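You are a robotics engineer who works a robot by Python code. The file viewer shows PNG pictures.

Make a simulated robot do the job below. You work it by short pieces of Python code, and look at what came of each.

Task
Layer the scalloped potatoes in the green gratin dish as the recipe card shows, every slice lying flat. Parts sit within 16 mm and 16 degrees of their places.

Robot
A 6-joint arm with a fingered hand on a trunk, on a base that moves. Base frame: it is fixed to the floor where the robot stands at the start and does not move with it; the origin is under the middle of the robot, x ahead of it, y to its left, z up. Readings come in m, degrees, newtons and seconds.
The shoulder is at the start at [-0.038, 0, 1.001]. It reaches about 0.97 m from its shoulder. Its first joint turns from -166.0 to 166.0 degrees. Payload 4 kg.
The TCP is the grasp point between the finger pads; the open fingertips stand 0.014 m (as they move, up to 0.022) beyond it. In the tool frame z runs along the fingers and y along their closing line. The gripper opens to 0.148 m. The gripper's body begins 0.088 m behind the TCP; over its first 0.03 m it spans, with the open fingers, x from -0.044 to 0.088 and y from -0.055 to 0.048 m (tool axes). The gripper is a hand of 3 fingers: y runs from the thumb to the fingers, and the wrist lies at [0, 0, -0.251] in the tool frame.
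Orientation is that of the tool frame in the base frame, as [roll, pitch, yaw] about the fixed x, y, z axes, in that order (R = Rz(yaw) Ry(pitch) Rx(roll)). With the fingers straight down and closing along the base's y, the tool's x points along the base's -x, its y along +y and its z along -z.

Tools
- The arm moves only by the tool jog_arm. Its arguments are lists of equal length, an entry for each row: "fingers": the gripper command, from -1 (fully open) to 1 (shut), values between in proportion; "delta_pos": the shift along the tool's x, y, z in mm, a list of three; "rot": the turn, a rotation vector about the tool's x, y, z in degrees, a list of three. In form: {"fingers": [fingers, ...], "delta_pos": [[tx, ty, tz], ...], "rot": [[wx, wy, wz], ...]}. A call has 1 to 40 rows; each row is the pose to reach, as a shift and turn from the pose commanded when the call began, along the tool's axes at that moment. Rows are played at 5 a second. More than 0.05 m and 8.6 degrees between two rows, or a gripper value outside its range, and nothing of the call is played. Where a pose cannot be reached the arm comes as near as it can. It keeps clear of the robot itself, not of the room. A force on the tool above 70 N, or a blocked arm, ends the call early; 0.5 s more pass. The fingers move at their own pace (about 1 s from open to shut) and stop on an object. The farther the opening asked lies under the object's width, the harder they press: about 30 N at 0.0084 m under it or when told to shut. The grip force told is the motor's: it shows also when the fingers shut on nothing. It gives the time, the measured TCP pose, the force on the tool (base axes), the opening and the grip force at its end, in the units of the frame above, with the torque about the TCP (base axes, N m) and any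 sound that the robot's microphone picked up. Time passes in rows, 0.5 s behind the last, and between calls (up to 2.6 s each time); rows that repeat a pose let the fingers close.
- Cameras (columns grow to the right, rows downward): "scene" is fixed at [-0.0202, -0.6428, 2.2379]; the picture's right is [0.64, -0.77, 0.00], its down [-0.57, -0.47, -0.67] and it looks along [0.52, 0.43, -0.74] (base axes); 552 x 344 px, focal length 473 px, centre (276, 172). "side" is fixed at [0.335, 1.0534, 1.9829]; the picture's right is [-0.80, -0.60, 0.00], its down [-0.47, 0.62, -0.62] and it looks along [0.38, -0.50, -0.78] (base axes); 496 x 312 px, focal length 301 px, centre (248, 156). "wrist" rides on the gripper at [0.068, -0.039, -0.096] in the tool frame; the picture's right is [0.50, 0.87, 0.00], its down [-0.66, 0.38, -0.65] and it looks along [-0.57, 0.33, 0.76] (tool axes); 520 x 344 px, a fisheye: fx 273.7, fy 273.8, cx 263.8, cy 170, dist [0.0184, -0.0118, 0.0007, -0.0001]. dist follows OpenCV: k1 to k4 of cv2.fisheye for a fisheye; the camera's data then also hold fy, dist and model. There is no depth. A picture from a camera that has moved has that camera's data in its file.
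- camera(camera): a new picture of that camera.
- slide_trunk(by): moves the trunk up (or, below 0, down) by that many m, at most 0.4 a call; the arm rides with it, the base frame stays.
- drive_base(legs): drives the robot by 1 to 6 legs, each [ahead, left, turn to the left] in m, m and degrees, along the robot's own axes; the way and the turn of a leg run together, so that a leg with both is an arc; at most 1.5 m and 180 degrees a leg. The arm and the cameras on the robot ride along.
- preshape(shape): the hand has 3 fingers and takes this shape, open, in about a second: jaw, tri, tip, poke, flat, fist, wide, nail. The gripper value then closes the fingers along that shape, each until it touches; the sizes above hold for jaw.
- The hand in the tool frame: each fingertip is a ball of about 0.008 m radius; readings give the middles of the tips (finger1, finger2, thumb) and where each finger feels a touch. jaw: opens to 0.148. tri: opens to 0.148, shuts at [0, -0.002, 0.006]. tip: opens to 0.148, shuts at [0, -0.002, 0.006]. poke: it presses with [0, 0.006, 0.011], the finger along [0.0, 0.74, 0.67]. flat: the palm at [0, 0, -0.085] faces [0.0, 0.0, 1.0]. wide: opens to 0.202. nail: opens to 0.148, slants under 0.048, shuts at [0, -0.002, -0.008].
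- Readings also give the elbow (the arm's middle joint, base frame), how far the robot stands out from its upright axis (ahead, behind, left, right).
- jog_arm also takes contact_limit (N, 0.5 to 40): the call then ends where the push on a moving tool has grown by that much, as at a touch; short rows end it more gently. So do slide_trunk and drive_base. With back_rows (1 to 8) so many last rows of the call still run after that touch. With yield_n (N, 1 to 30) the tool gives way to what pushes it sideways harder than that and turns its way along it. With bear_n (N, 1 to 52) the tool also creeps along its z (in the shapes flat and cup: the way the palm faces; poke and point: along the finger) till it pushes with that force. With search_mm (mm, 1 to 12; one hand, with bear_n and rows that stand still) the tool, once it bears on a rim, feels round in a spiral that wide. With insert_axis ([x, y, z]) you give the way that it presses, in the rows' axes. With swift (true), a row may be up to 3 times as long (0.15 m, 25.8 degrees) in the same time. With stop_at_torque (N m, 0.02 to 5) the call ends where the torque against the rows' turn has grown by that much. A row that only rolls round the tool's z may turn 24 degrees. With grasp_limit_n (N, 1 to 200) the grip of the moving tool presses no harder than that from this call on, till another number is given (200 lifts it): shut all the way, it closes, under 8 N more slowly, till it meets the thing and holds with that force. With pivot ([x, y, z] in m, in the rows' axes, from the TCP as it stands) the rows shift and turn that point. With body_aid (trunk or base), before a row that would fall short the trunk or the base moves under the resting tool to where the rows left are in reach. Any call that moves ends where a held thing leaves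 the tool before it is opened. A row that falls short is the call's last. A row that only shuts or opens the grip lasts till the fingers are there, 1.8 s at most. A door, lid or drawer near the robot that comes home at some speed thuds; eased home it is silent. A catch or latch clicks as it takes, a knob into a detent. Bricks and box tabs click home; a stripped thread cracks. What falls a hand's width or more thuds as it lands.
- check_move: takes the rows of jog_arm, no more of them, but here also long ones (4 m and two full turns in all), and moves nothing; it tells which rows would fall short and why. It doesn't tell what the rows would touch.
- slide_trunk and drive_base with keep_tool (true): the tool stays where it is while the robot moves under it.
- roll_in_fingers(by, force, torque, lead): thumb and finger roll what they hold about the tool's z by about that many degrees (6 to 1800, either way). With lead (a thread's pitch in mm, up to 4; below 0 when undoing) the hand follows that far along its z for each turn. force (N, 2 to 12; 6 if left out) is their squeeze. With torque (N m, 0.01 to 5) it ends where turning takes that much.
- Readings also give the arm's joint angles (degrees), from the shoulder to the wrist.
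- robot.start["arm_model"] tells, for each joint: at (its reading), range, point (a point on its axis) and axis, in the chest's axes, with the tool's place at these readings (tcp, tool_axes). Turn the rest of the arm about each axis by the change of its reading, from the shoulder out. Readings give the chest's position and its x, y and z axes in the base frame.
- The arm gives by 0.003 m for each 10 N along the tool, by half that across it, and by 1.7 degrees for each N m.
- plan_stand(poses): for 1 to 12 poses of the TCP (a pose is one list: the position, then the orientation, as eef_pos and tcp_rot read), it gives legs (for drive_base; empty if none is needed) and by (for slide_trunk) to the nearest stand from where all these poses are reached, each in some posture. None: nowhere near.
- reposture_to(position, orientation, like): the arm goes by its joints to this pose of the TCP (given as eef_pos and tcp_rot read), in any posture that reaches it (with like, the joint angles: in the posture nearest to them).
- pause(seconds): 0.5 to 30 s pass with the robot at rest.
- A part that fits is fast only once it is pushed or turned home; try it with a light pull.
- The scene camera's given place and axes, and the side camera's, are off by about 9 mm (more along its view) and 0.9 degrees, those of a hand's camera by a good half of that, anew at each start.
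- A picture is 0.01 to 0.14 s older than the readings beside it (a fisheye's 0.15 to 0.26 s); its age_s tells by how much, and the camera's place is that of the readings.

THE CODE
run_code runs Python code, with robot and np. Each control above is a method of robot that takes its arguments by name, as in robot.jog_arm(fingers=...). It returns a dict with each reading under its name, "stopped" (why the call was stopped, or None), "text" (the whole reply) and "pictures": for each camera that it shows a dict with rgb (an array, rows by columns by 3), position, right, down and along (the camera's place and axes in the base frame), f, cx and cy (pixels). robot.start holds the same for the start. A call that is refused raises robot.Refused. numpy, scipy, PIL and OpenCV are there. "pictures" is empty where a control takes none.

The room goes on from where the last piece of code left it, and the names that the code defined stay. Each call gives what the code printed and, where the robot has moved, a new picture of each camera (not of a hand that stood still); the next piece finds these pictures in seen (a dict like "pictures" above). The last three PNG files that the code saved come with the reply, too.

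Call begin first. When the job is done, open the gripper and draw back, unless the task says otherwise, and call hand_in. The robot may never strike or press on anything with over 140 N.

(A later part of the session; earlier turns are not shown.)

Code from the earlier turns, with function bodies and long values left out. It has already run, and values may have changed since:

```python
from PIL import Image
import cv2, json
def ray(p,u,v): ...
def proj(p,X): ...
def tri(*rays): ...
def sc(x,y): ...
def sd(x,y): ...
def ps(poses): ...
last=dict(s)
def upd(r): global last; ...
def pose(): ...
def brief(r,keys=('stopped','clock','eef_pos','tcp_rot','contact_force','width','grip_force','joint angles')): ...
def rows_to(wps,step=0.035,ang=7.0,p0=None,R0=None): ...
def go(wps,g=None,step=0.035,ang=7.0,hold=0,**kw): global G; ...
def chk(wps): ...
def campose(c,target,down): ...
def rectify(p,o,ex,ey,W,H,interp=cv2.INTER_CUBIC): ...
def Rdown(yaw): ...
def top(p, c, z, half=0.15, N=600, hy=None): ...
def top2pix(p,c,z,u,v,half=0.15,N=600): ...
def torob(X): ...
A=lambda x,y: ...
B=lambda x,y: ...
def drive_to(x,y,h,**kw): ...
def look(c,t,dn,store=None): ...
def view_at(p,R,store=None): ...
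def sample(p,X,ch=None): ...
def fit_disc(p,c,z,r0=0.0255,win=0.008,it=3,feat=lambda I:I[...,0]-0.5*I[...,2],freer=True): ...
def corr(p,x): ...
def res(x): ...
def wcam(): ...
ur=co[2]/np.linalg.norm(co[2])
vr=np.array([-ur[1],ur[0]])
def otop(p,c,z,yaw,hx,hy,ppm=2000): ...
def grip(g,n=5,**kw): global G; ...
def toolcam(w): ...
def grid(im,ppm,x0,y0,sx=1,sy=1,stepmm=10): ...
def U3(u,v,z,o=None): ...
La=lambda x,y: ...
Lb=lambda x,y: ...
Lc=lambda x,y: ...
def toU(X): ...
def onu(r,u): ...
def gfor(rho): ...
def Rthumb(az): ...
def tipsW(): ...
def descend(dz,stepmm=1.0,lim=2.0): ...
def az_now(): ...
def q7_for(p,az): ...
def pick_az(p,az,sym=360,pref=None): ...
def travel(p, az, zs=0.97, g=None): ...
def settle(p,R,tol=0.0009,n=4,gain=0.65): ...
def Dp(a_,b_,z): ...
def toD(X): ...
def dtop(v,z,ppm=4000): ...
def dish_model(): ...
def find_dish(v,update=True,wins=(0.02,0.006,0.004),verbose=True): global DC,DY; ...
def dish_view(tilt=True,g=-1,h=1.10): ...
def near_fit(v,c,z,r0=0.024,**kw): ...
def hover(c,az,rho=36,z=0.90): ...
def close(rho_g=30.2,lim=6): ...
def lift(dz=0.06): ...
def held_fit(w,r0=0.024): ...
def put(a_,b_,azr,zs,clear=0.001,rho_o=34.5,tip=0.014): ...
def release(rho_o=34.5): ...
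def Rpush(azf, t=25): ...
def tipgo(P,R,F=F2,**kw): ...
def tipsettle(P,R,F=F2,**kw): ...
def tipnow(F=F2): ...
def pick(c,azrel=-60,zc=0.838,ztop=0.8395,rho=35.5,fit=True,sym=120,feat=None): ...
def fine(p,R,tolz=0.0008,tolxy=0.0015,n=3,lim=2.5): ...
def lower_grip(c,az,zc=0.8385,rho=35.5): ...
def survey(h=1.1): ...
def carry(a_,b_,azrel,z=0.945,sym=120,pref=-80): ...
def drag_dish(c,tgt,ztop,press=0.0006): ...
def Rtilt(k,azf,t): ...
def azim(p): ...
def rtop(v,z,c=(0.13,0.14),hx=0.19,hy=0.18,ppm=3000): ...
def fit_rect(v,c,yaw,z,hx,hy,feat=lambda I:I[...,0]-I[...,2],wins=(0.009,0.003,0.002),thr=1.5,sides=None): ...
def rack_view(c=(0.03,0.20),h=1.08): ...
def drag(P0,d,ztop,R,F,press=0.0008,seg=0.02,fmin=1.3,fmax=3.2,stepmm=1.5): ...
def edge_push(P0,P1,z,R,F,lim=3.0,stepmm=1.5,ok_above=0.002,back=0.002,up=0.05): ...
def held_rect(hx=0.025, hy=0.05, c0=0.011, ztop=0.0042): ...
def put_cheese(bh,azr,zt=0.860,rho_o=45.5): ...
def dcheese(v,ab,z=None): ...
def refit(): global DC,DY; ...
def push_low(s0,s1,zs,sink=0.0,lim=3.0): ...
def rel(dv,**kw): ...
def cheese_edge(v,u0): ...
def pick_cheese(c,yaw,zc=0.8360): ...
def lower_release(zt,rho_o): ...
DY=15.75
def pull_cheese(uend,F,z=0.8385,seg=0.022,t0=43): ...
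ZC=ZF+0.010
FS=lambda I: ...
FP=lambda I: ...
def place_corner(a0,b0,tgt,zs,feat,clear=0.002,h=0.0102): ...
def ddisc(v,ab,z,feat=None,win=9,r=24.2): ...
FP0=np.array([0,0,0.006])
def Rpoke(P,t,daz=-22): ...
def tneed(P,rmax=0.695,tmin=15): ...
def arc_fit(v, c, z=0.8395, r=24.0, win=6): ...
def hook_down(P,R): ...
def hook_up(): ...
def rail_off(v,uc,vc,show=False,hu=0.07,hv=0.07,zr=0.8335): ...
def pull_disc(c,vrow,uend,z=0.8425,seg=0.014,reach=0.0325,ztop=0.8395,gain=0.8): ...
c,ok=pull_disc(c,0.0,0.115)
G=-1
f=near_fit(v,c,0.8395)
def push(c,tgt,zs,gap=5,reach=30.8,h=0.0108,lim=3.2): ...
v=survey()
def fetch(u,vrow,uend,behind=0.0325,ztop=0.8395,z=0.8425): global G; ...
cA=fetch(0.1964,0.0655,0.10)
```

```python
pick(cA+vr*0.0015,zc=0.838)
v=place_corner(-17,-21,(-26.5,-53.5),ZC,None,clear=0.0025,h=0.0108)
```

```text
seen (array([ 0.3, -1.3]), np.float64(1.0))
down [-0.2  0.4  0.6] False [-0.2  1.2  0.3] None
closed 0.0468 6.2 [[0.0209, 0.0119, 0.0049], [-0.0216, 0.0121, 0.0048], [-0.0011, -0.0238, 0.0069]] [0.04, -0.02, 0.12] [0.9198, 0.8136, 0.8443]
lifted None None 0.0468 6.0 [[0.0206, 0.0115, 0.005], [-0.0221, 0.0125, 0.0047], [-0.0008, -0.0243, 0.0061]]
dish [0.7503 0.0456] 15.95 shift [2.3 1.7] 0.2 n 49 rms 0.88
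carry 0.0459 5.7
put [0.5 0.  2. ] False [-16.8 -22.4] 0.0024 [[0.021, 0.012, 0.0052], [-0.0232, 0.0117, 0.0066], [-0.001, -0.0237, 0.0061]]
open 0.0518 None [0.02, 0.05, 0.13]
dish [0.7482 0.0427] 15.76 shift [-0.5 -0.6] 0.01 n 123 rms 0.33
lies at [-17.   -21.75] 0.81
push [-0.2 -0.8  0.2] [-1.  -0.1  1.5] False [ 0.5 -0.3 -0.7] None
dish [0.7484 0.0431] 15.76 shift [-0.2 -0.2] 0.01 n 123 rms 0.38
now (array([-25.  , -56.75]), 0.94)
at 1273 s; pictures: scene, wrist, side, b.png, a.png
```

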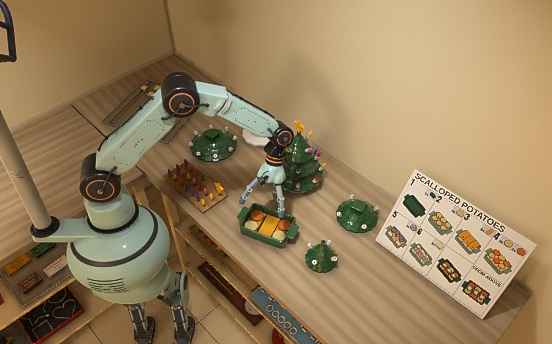

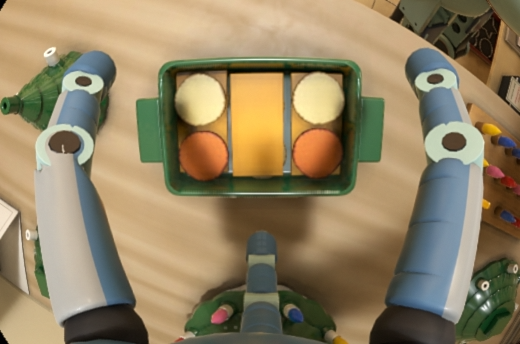

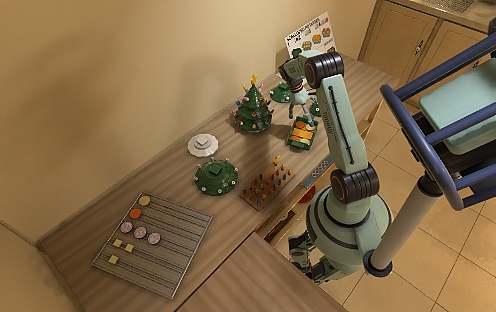

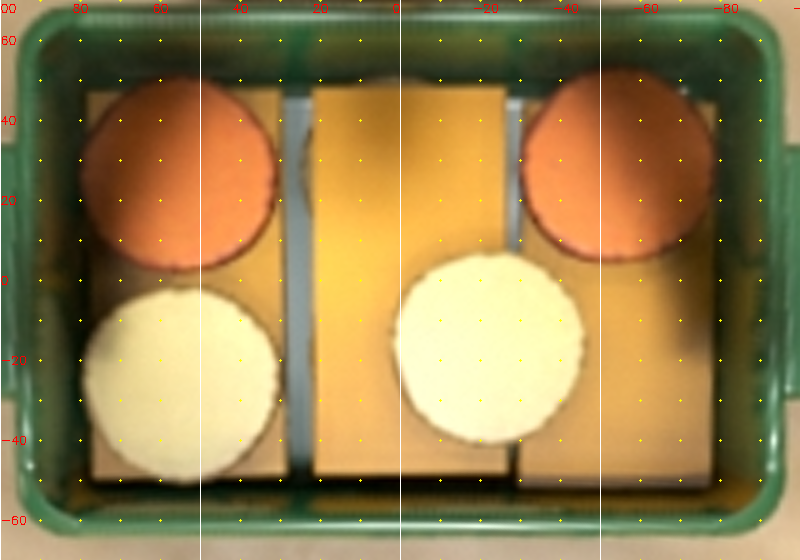

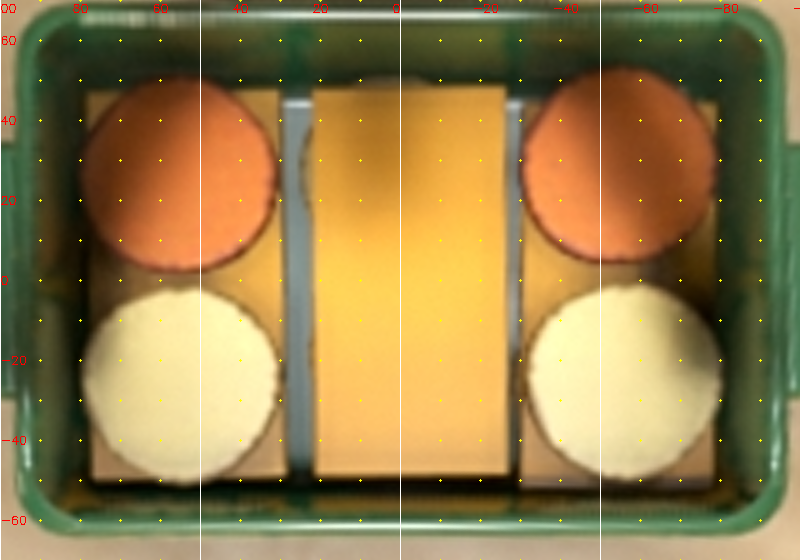

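```python
cA=fetch(0.2618,0.0,0.115,behind=0.034,z=0.843)
```

```text
tilt 34 [11.2, 71.1, 0.0, 41.9, 1.3, 27.8, -158.3] seen [262.1  -2.    0. ] 0.16831287431123015
down False [296.4  -2.3 843.4] None
disc [262.1  -2.5] 0.21 rail -2.25 1.83 e -0.3 tip [296.3  -2.3 843.3]
disc [246.8  -5.4] 0.15 rail -4.25 1.85 e -1.2 tip [280.5   0.  844.1]
disc [232.7  -3.8] 0.24 rail -4.5 1.89 e 0.7 tip [265.7  -7.6 841.9]
disc [218.3  -1.8] 0.18 rail -3.5 2.0 e 1.7 tip [250.6  -4.1 842.6]
disc [204.3  -0.8] 0.15 rail -2.5 1.83 e 1.7 tip [237.5  -2.3 843.9]
disc [190.1  -2.3] 0.12 rail -2.25 1.89 e -0.1 tip [223.3   1.3 842.4]
disc [174.6  -3. ] 0.12 rail -2.25 1.76 e -0.8 tip [209.6  -2.  845.1]
disc [159.3  -4.8] 0.13 rail -3.0 1.74 e -1.8 tip [191.8  -3.4 841.8]
disc [145.5  -3. ] 0.15 rail -2.75 1.73 e -0.3 tip [177.6  -6.8 842.5]
disc [131.9  -3.9] 0.13 rail -3.0 1.79 e -0.9 tip [164.7  -3.7 843. ]
disc [115.3  -3.6] 0.13 rail -3.0 1.76 e -0.6 tip [147.8  -4.2 842.6]
at 1335 s; pictures: scene, wrist, side, a.png, b.png
```

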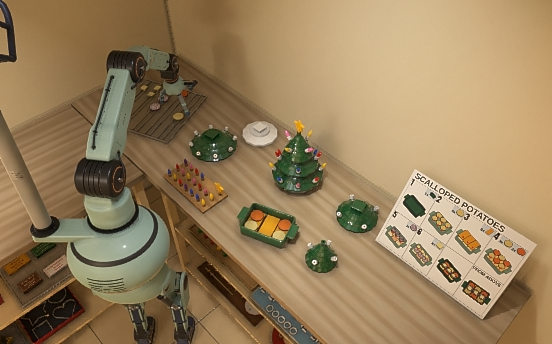

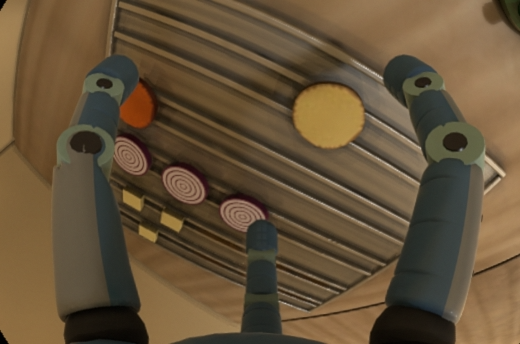

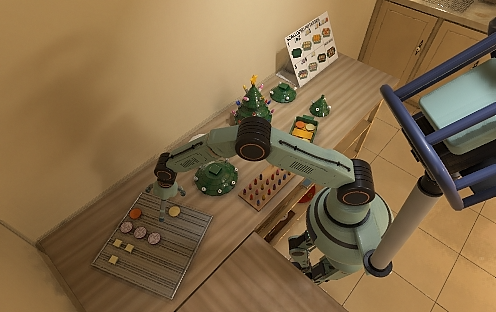

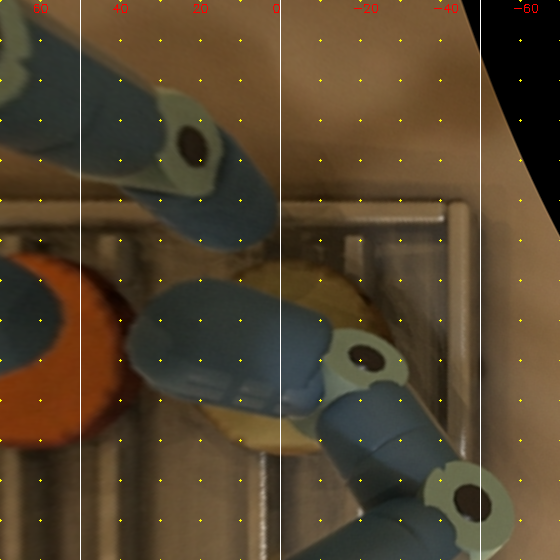

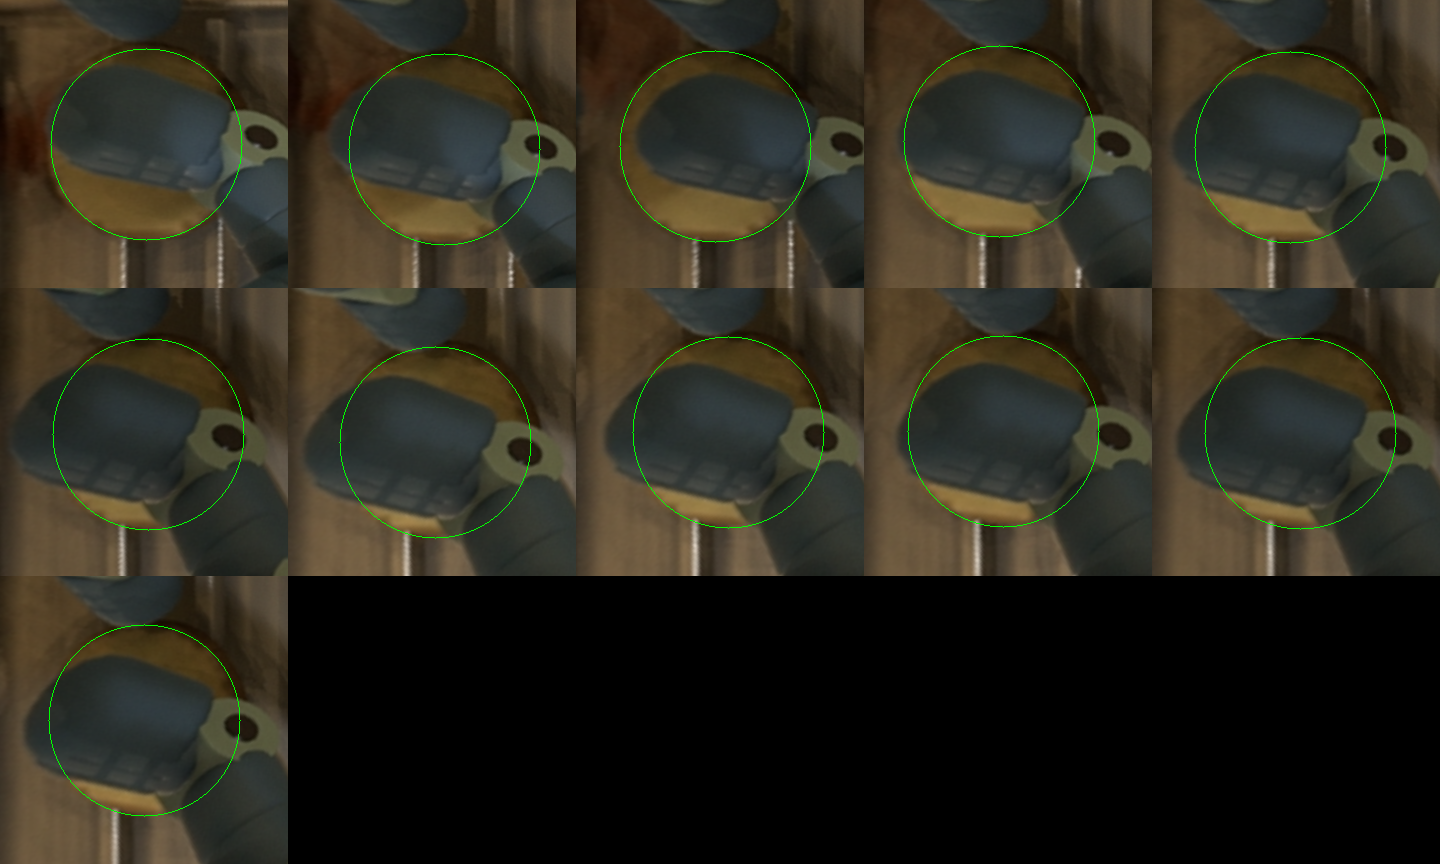

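```python
pick(cA+vr*0.002,zc=0.838)
azr,v=carry(20,0,-180)
assert put(20,0,azr,ZC+0.006,0.003,rho_o=34)
v=survey();c,q=ddisc(v,(20,0),ZC+0.006);print('lies at',c,q);Image.fromarray(dtop(v,ZC+0.006)).save('b.png')
assert q>0.65
push(c,(28,0),ZC)
v=survey()
for q in [(a_,b_) for a_ in (27,-26) for b_ in (54,0,-54)]: print(ddisc(v,q,ZC+0.006))
Image.fromarray(dtop(v,ZC+0.006)).save('a.png')
```

```text
seen (array([ 0. , -1.2]), np.float64(1.0))
down [-1.  -0.6  0.6] False [-0.4  0.1 -0.2] [None, None, [0.0046, -0.0399, 0.0132]]
closed 0.0474 6.1 [[0.0202, 0.0123, 0.0047], [-0.0226, 0.0129, 0.0066], [-0.0011, -0.0252, 0.0054]] [-0.08, -0.05, 0.05] [0.9545, 0.7523, 0.8437]
lifted None None 0.0475 6.3 [[0.0206, 0.0118, 0.0059], [-0.022, 0.0123, 0.0047], [-0.0016, -0.0242, 0.0045]]
dish [0.7497 0.0399] 15.34 shift [ 0.2 -3.7] -0.41 n 57 rms 0.44
carry 0.047 5.6
put [0.2 0.5 0. ] False [18.8  0.2] -0.0022 [[0.0198, 0.0113, 0.0043], [-0.0238, 0.012, 0.0062], [-0.0014, -0.0243, 0.0058]]
open 0.0514 None [-0.13, 0.01, 0.01]
dish [0.7491 0.0444] 15.81 shift [0.9 0.8] 0.06 n 151 rms 0.35
lies at [16.5  -0.75] 0.84
push [ 1.  1. -1.] [-0.2 -2.4 -0.6] False [-0.8  1.4 -0.5] None
dish [0.7477 0.0424] 15.69 shift [-1.  -0.7] -0.06 n 110 rms 0.37
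(array([26.5, 57. ]), 0.88)
(array([28.5,  2. ]), 0.87)
(array([ 28.  , -55.25]), 0.89)
(array([-26.5,  55. ]), 0.94)
(array([-31.5 ,  -3.25]), 0.57)
(array([-25.5 , -56.25]), 0.94)
at 1381 s; pictures: scene, wrist, side, b.png, a.png
```

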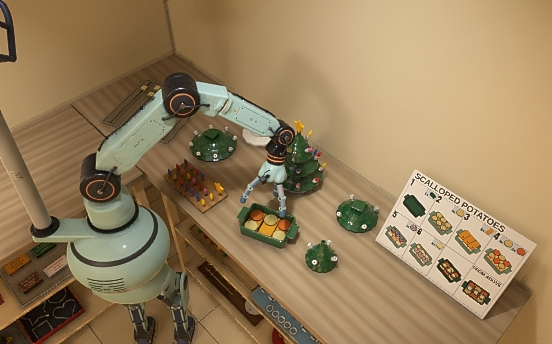

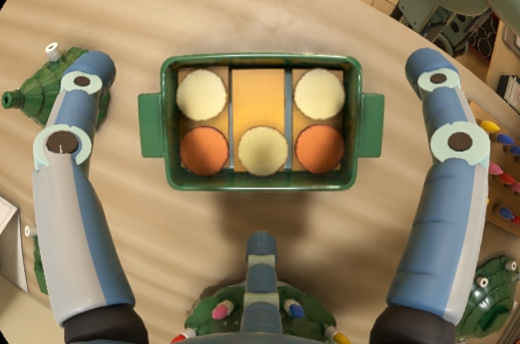

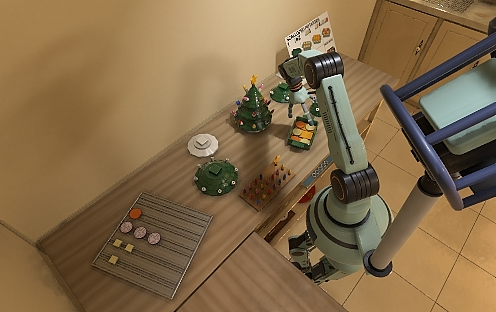

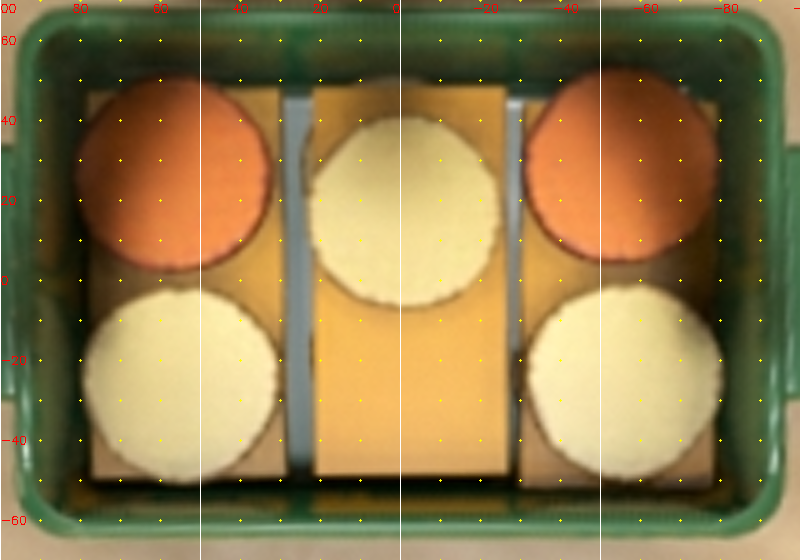

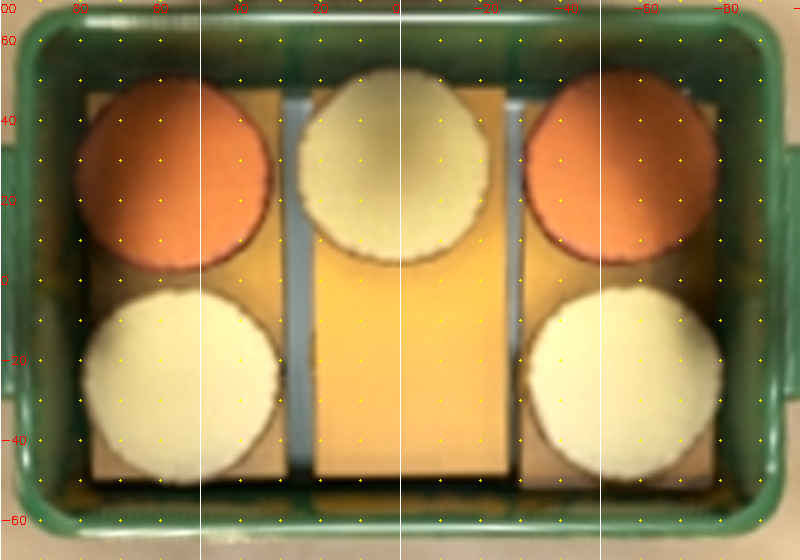

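```python
cA=fetch(0.2618,0.0655,0.10,behind=0.034,z=0.843)
```

```text
tilt 38 [6.9, 72.6, 0.0, 40.5, 0.6, 23.1, -157.7] seen [264.3  62.7   0. ] 0.22967995174594336
down False [300.5  62.6 841.2] None
disc [264.8  63.7] 0.31 rail -2.0 1.52 e 0.2 tip [300.9  62.8 842.4]
disc [247.5  62.4] 0.23 rail -4.5 1.31 e 1.4 tip [282.5  62.4 843. ]
disc [231.9  65. ] 0.36 rail -2.25 1.25 e 1.7 tip [265.9  64.7 842. ]
disc [217.7  64.9] 0.3 rail -2.25 1.4 e 1.6 tip [250.4  65.4 843. ]
disc [201.7  67.6] 0.25 rail 0.25 1.51 e 1.8 tip [235.1  65.  843.4]
disc [188.6  64.5] 0.21 rail 0.0 1.46 e -1.0 tip [220.1  72.7 842.1]
disc [174.7  63.6] 0.23 rail -1.25 1.15 e -0.6 tip [208.5  61.1 842.8]
disc [158.6  64.3] 0.21 rail -1.75 1.21 e 0.5 tip [193.4  63.6 844. ]
disc [145.7  65.6] 0.21 rail -1.75 1.56 e 1.8 tip [175.8  65.2 843.9]
disc [130.5  64. ] 0.22 rail -3.25 1.61 e 1.7 tip [163.1  66.7 843.3]
disc [117.   65.9] 0.23 rail -1.0 1.43 e 1.4 tip [150.3  64.9 842. ]
disc [103.5  65.2] 0.2 rail -1.25 1.62 e 1.0 tip [136.   66.4 844.3]
at 1444 s; pictures: scene, wrist, side, a.png, b.png
```

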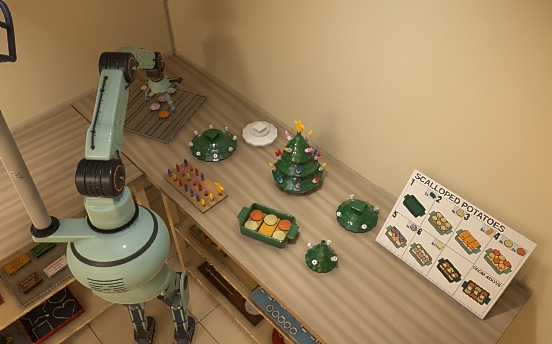

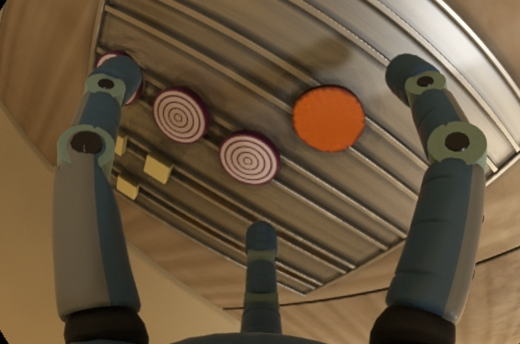

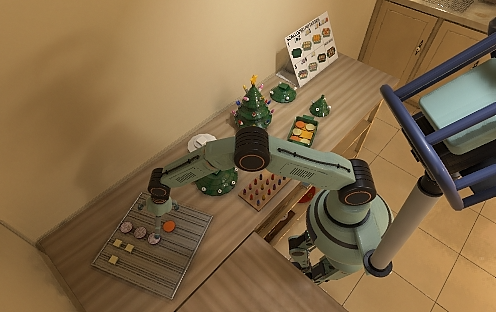

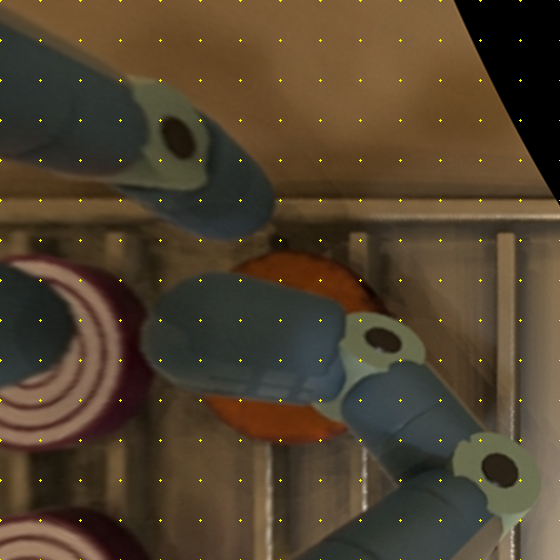

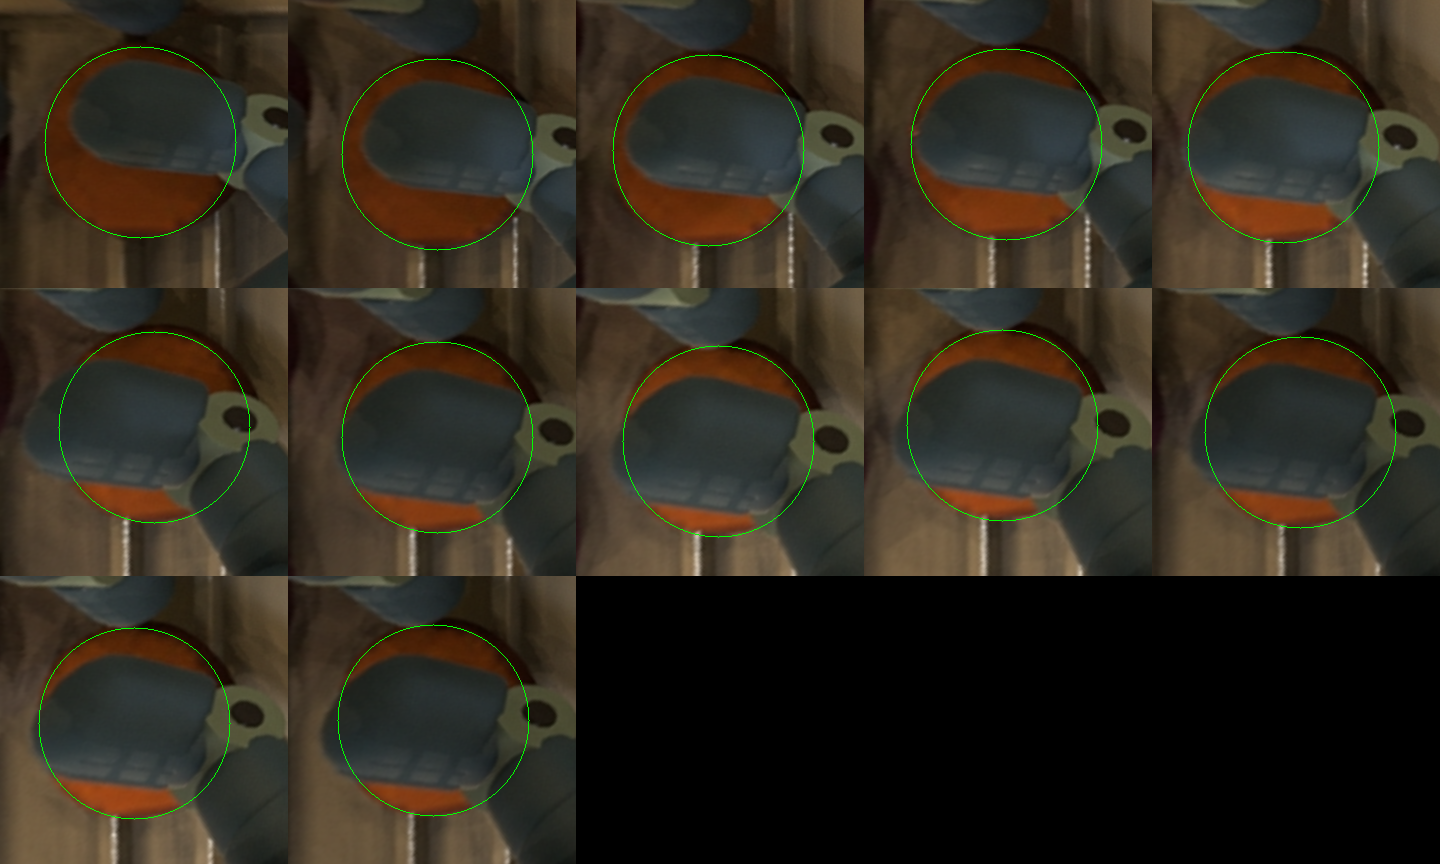

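```python
pick(cA+vr*0.001,zc=0.838)
azr,v=carry(-24.5,0,-120)
assert put(-24.5,0,azr,ZC+0.006,0.0055,rho_o=33.8)
v=survey()
for q in [(a_,b_) for a_ in (27,-26) for b_ in (54,0,-54)]: print(ddisc(v,q,ZC+0.006))
Image.fromarray(dtop(v,ZC+0.006)).save('a.png')
```

```text
seen (array([-0.2, -2.2]), np.float64(0.97))
down [ 0.4 -0.2 -0.4] False [-0.7 -0.4  0.4] None
closed 0.0459 6.2 [[0.0206, 0.0123, 0.0054], [-0.0216, 0.0118, 0.006], [-0.0012, -0.0235, 0.0065]] [-0.11, 0.07, -0.12] [0.9235, 0.8132, 0.8442]
lifted None None 0.0467 6.7 [[0.0205, 0.0119, 0.0052], [-0.0231, 0.0119, 0.0056], [-0.001, -0.0248, 0.006]]
dish [0.7497 0.0435] 15.87 shift [ 1.2 -0.2] 0.12 n 52 rms 0.55
carry 0.0466 6.0
put [-0.5 -0.8  0. ] False [-24.2   0.3] 0.0016 [[0.0213, 0.0131, 0.005], [-0.0233, 0.0119, 0.0052], [-0.0011, -0.0251, 0.0055]]
open 0.0503 [[0.0465, 0.0213, -0.0063], None, None] [1.12, -0.1, 0.5]
dish [0.7488 0.0433] 15.72 shift [ 0.2 -0.2] -0.03 n 141 rms 0.39
(array([26.25, 56.5 ]), 0.9)
(array([28.5,  2. ]), 0.89)
(array([ 28.75, -55.75]), 0.9)
(array([-26.5 ,  54.75]), 0.94)
(array([-21.5 ,   0.75]), 0.86)
(array([-25.5 , -56.25]), 0.94)
at 1478 s; pictures: scene, wrist, side, a.png
```

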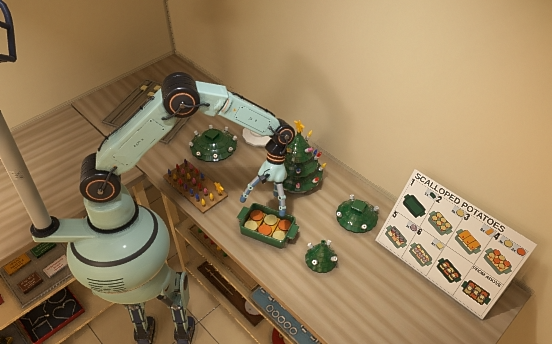

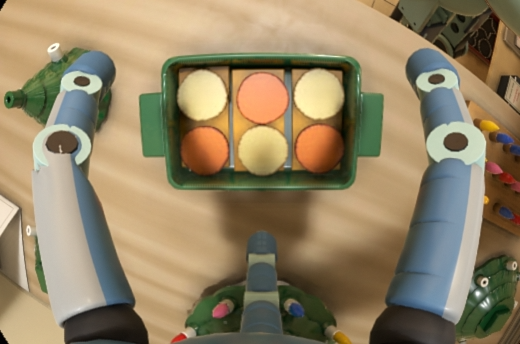

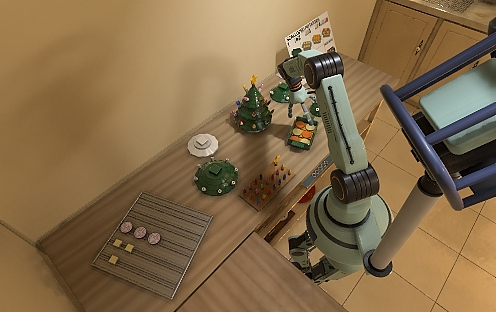

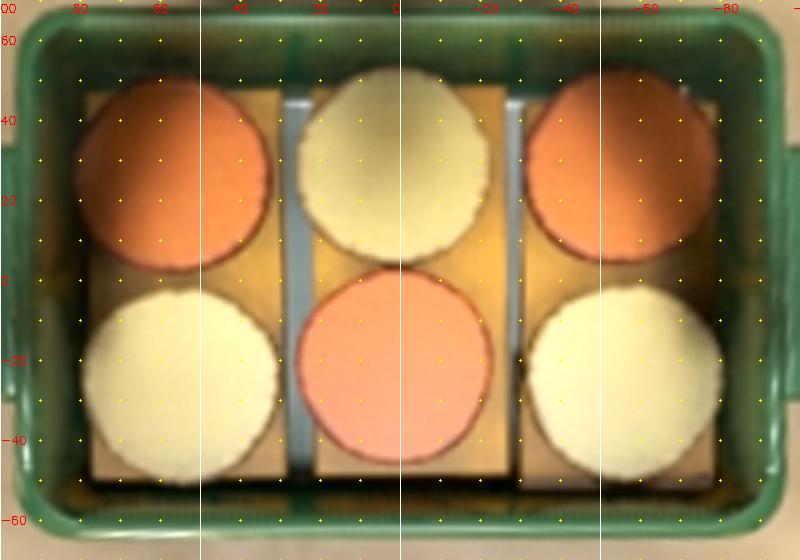

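```python
def side_views(h=1.0):
    vs=[]
    for azr,off in ((-180,(0,20)),(-300,(20,0)),(-60,(0,-20))):
        p=Dp(*off,0.955);travel(p,pick_az(p,DY+azr,360),zs=0.955,g=-1);upd(robot.pause(seconds=0.5));w_=wcam();f=find_dish(w_,update=False,verbose=False)
        vs.append(w_)
    return vs
vs=side_views()
L3=[(26.3,56.5),(28.5,2),(28.7,-55.7),(-26.5,54.8),(-21.5,0.8),(-25.5,-56.2)]
for q in L3:
    rs=[ray(v,*proj(v,Dp(*q,ZC+0.006))[0])]
    for w_ in vs:
        c,s_=ddisc(w_,q,ZC+0.006,win=6)
        if s_>0.68: rs.append(ray(w_,*proj(w_,Dp(*c,ZC+0.006))[0]))
    if len(rs)>1: X,e=tri(*rs);print(len(rs),np.round(toD(X),1),round(X[2],4),round(e*1000,1))
Image.fromarray(np.hstack([cv2.resize(w_['rgb'][0:200,110:410],None,fx=2,fy=2,interpolation=cv2.INTER_CUBIC) for w_ in vs])).save('c.png')
cA=fetch(0.131,0.131,0.075,ztop=0.840,z=0.843)
```

```text
Traceback (most recent call last):
  File "code88", line 8, in <module>
    vs=side_views()
  File "code88", line 5, in side_views
    p=Dp(*off,0.955);travel(p,pick_az(p,DY+azr,360),zs=0.955,g=-1);upd(robot.pause(seconds=0.5));w_=wcam();f=find_dish(w_,update=False,verbose=False)
                              ~~~~~~~^^^^^^^^^^^^^^
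  File "code28", line 11, in pick_az
    return min(c,key=lambda a_:abs(q7_for(p,a_)-pref))
ValueError: min() iterable argument is empty
at 1486 s; pictures: scene, wrist, side
```

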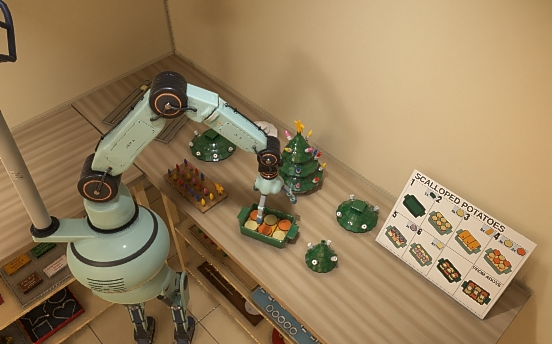

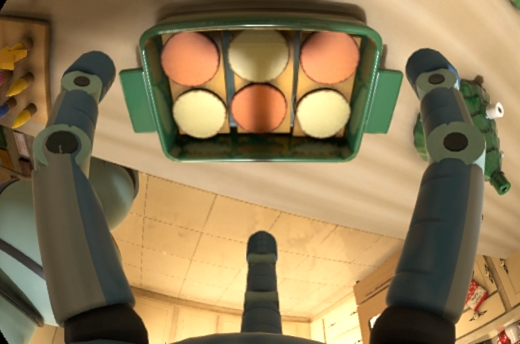

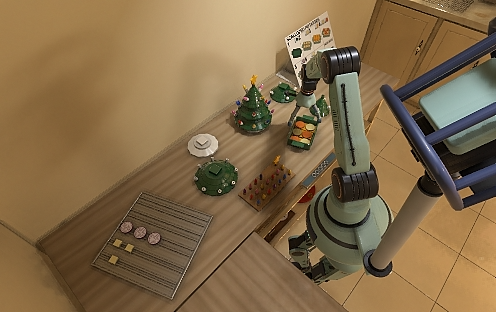

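```python
def side_views(spec=((-300,(20,0)),(-210,(0,20)),(-120,(-20,0)))):
    vs=[]
    for azr,off in spec:
        p=Dp(*off,0.955);travel(p,pick_az(p,DY+azr,360),zs=0.955,g=-1);upd(robot.pause(seconds=0.5));vs.append(wcam())
    return vs
vs=side_views()
L3=[(26.3,56.5),(28.5,2),(28.7,-55.7),(-26.5,54.8),(-21.5,0.8),(-25.5,-56.2)]
def heights(L,z,v,vs):
  for q in L:
    rs=[ray(v,*proj(v,Dp(*q,z))[0])]
    for w_ in vs:
        c,s_=ddisc(w_,q,z,win=6)
        if s_>0.68: rs.append(ray(w_,*proj(w_,Dp(*c,z))[0]))
    if len(rs)>1: X,e=tri(*rs);print(len(rs),np.round(toD(X),1),round(X[2],4),round(e*1000,1))
heights(L3,ZC+0.006,v,vs)
Image.fromarray(np.hstack([cv2.resize(w_['rgb'][0:190,130:390],None,fx=2,fy=2,interpolation=cv2.INTER_CUBIC) for w_ in vs])).save('c.png')
cA=fetch(0.131,0.131,0.075,ztop=0.840,z=0.843)
```

```text
4 [25.5 56.2] 0.8431 0.8
4 [27.5  1.3] 0.8441 1.0
4 [ 27.6 -55.9] 0.8442 1.0
4 [-26.7  53.4] 0.8451 1.8
4 [-22.3   0.7] 0.8439 1.0
4 [-26.  -56.4] 0.8439 0.7
tilt 15 [-0.5, 64.8, 0.0, 49.3, -0.2, 45.1, -158.3] seen [132.8 132.    0. ] 0.15892252317340855
down False [164.4 132.9 842. ] None
disc [130.3 132. ] 0.15 rail 0.25 1.36 e 0.8 tip [164.5 132.8 842.1]
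disc [115.8 128.8] 0.14 rail -1.5 1.55 e -0.7 tip [149.  130.1 842.8]
disc [102.2 130. ] 0.13 rail 0.0 1.75 e -1.0 tip [134.5 129.3 844.1]
disc [ 89.5 127.6] 0.15 rail -0.25 1.81 e -3.2 tip [120.2 129.8 844. ]
disc [ 75.5 129.9] 0.22 rail 0.25 1.71 e -1.3 tip [107.8 124.7 843.6]
at 1531 s; pictures: scene, wrist, side, c.png, a.png, b.png
```

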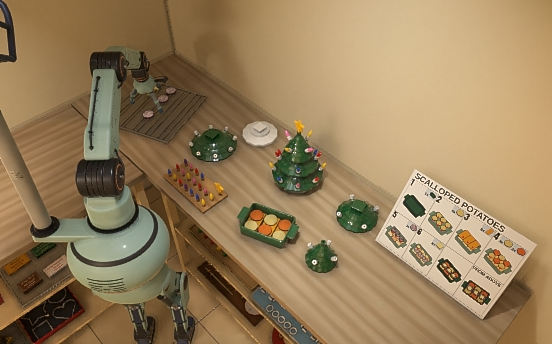

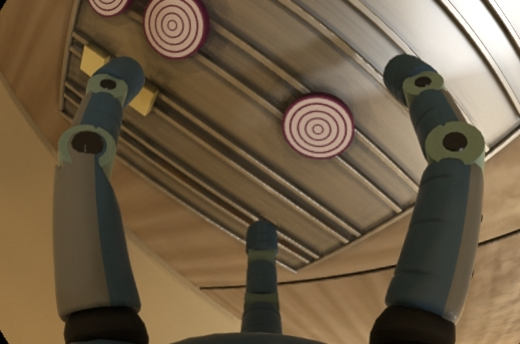

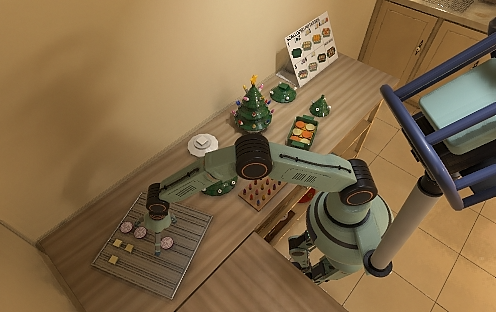

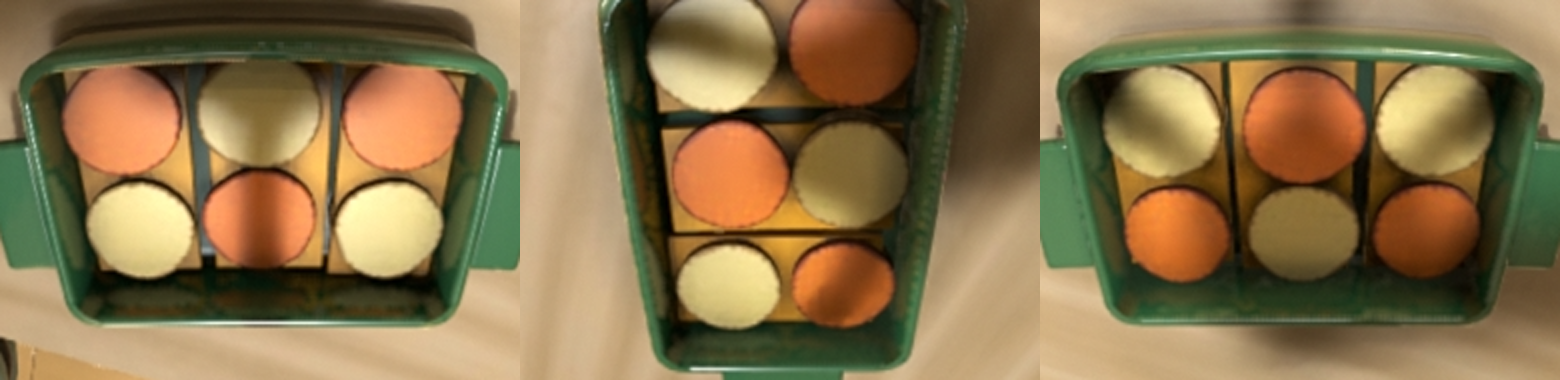

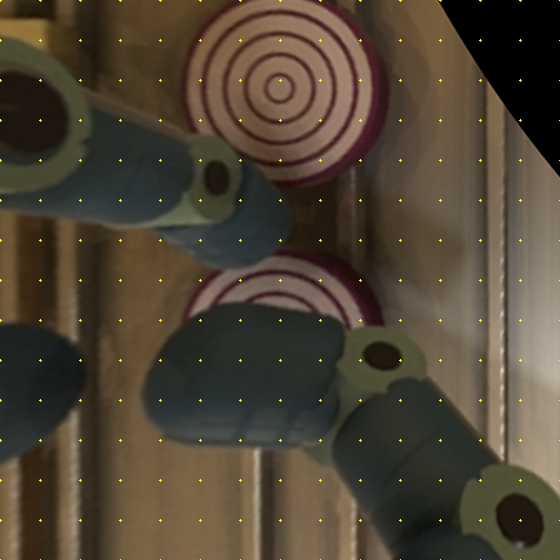

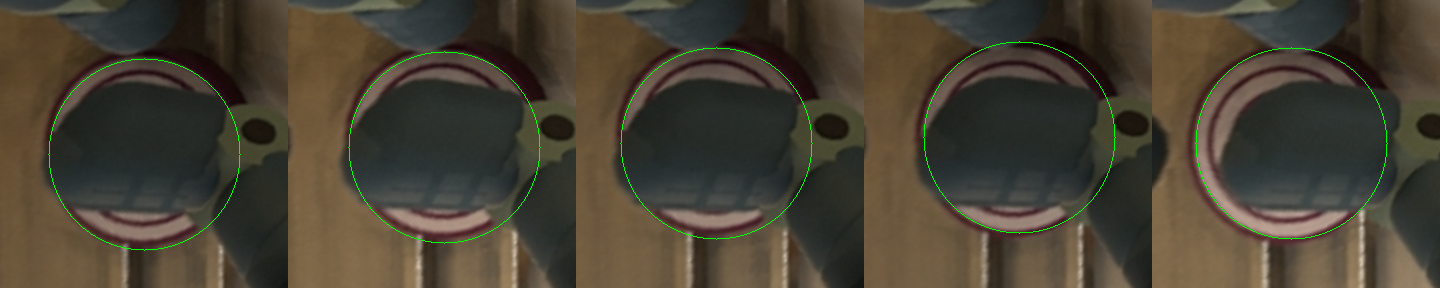

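```python
ZO=0.8438
_near_fit=near_fit
def near_fit(v,c,z,r0=0.023,**kw): return fit_disc(v,c,z,r0=r0,win=0.004,freer=False,it=2,**kw)
def donion(v,ab,win=8): return ddisc(v,ab,ZO+0.0065,r=23.8,win=win)
pick(cA+vr*0.001,zc=0.838,ztop=0.840,rho=36)
azr,v=carry(0,50,-210)
assert put(0,50,azr,ZO,0.002,rho_o=34.5)
v=survey();c,q=donion(v,(0,50));print(c,q);Image.fromarray(dtop(v,ZO+0.0065)).save('a.png')
```

```text
seen (array([ 0.8, -1.4]), np.float64(1.0))
down [ 0.9 -1.3  0. ] False [0.9 0.5 0.5] None
closed 0.0469 5.4 [[0.0207, 0.0134, 0.0058], [-0.0212, 0.0117, 0.0057], [0.0003, -0.0252, 0.0048]] [0.1, -0.02, 0.02] [0.8803, 0.8685, 0.8445]
lifted None None 0.0469 6.4 [[0.0212, 0.0137, 0.0069], [-0.021, 0.0119, 0.0056], [0.0007, -0.0246, 0.0052]]
dish [0.7501 0.042 ] 15.9 shift [ 1.1 -1.8] 0.15 n 74 rms 0.47
carry 0.0472 5.8
put [-0.8  0.4  0.7] True [-0.2 49.6] -0.0002 [[0.0209, 0.0133, 0.006], [-0.023, 0.0118, 0.0061], [0.0002, -0.0241, 0.005]]
open 0.051 [[0.0495, 0.021, -0.01], None, None] [-0.02, -1.03, 0.55]
dish [0.7491 0.0436] 15.64 shift [0.6 0. ] -0.11 n 137 rms 0.49
[-2.   49.25] 0.97
at 1566 s; pictures: scene, wrist, side, a.png
```

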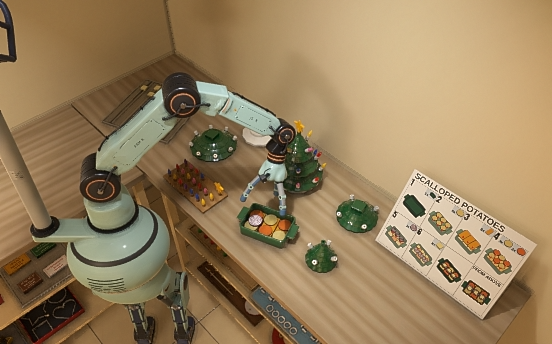

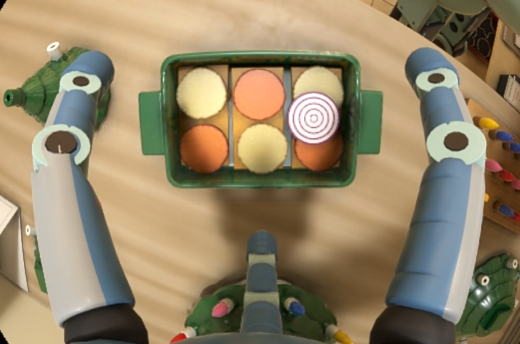

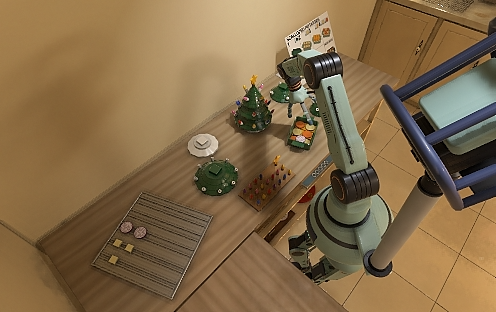

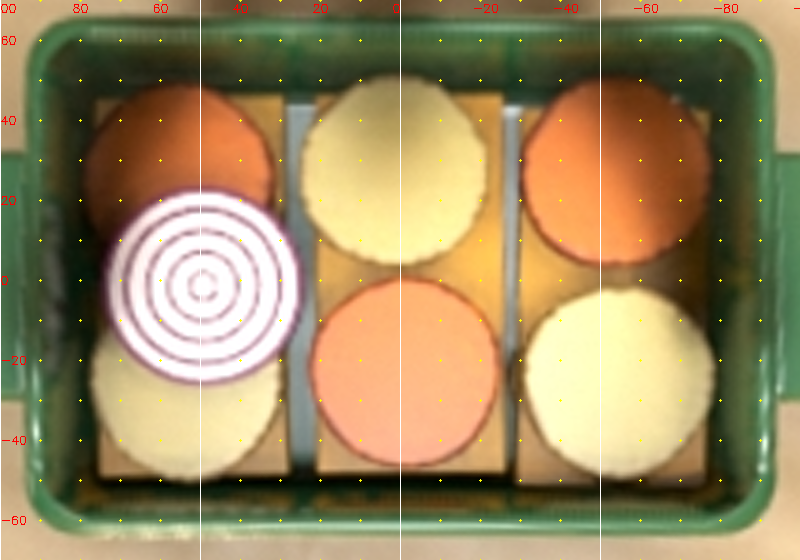

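```python
push((-1.5,49.3),(-0.5,53.5),ZO,h=0.0105,reach=31.0)
v=survey();c,q=donion(v,(0,53));print(c,q);Image.fromarray(dtop(v,ZO+0.0065)).save('c.png')
_arc_fit=arc_fit
def arc_fit(v,c,z=0.840,r=23.0,win=5): return _arc_fit(v,c,z,r=r,win=win)
cA=fetch(0.1964,0.131,0.075,ztop=0.840,z=0.843)
```

```text
push [ 0.3 -0.5 -0.2] [-1.7 -0.2 -1.5] False [0.1 0.  1.2] None
dish [0.7498 0.0443] 15.82 shift [1.5 0.6] 0.07 n 139 rms 0.49
[-0.25 53.5 ] 0.99
tilt 27 [1.1, 69.3, 0.0, 43.2, -0.4, 34.4, -157.8] seen [198.7 131.    0. ] 0.27200053246890415
down False [230.5 132.4 843.4] None
disc [198.4 131.5] 0.34 rail 0.75 1.14 e -0.2 tip [230.6 132.3 843.5]
disc [186.1 127.6] 0.3 rail -2.5 1.25 e -0.9 tip [217.8 130.9 843.6]
disc [170.  129.9] 0.35 rail -1.75 1.36 e 0.7 tip [202.8 127.4 841.6]
disc [157.5 129.2] 0.26 rail -2.25 1.73 e 0.4 tip [189.5 130.7 844.5]
disc [142.9 132.6] 0.27 rail 1.25 1.64 e 0.3 tip [177.1 129.2 843.7]
disc [126.9 129.7] 0.29 rail -0.5 1.72 e -0.8 tip [160.7 130.8 842.6]
disc [111.8 127.7] 0.26 rail -0.5 1.76 e -2.8 tip [145.  130.7 843.4]
disc [ 97.7 131.1] 0.34 rail 0.5 1.81 e -0.4 tip [129.5 126.2 843.6]
disc [ 85.  128.7] 0.29 rail -1.25 1.81 e -1.1 tip [117.4 130.1 843.6]
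disc [ 73.9 130.3] 0.36 rail 0.5 1.77 e -1.2 tip [105.9 127.4 841.6]
at 1631 s; pictures: scene, wrist, side, c.png, a.png, b.png
```

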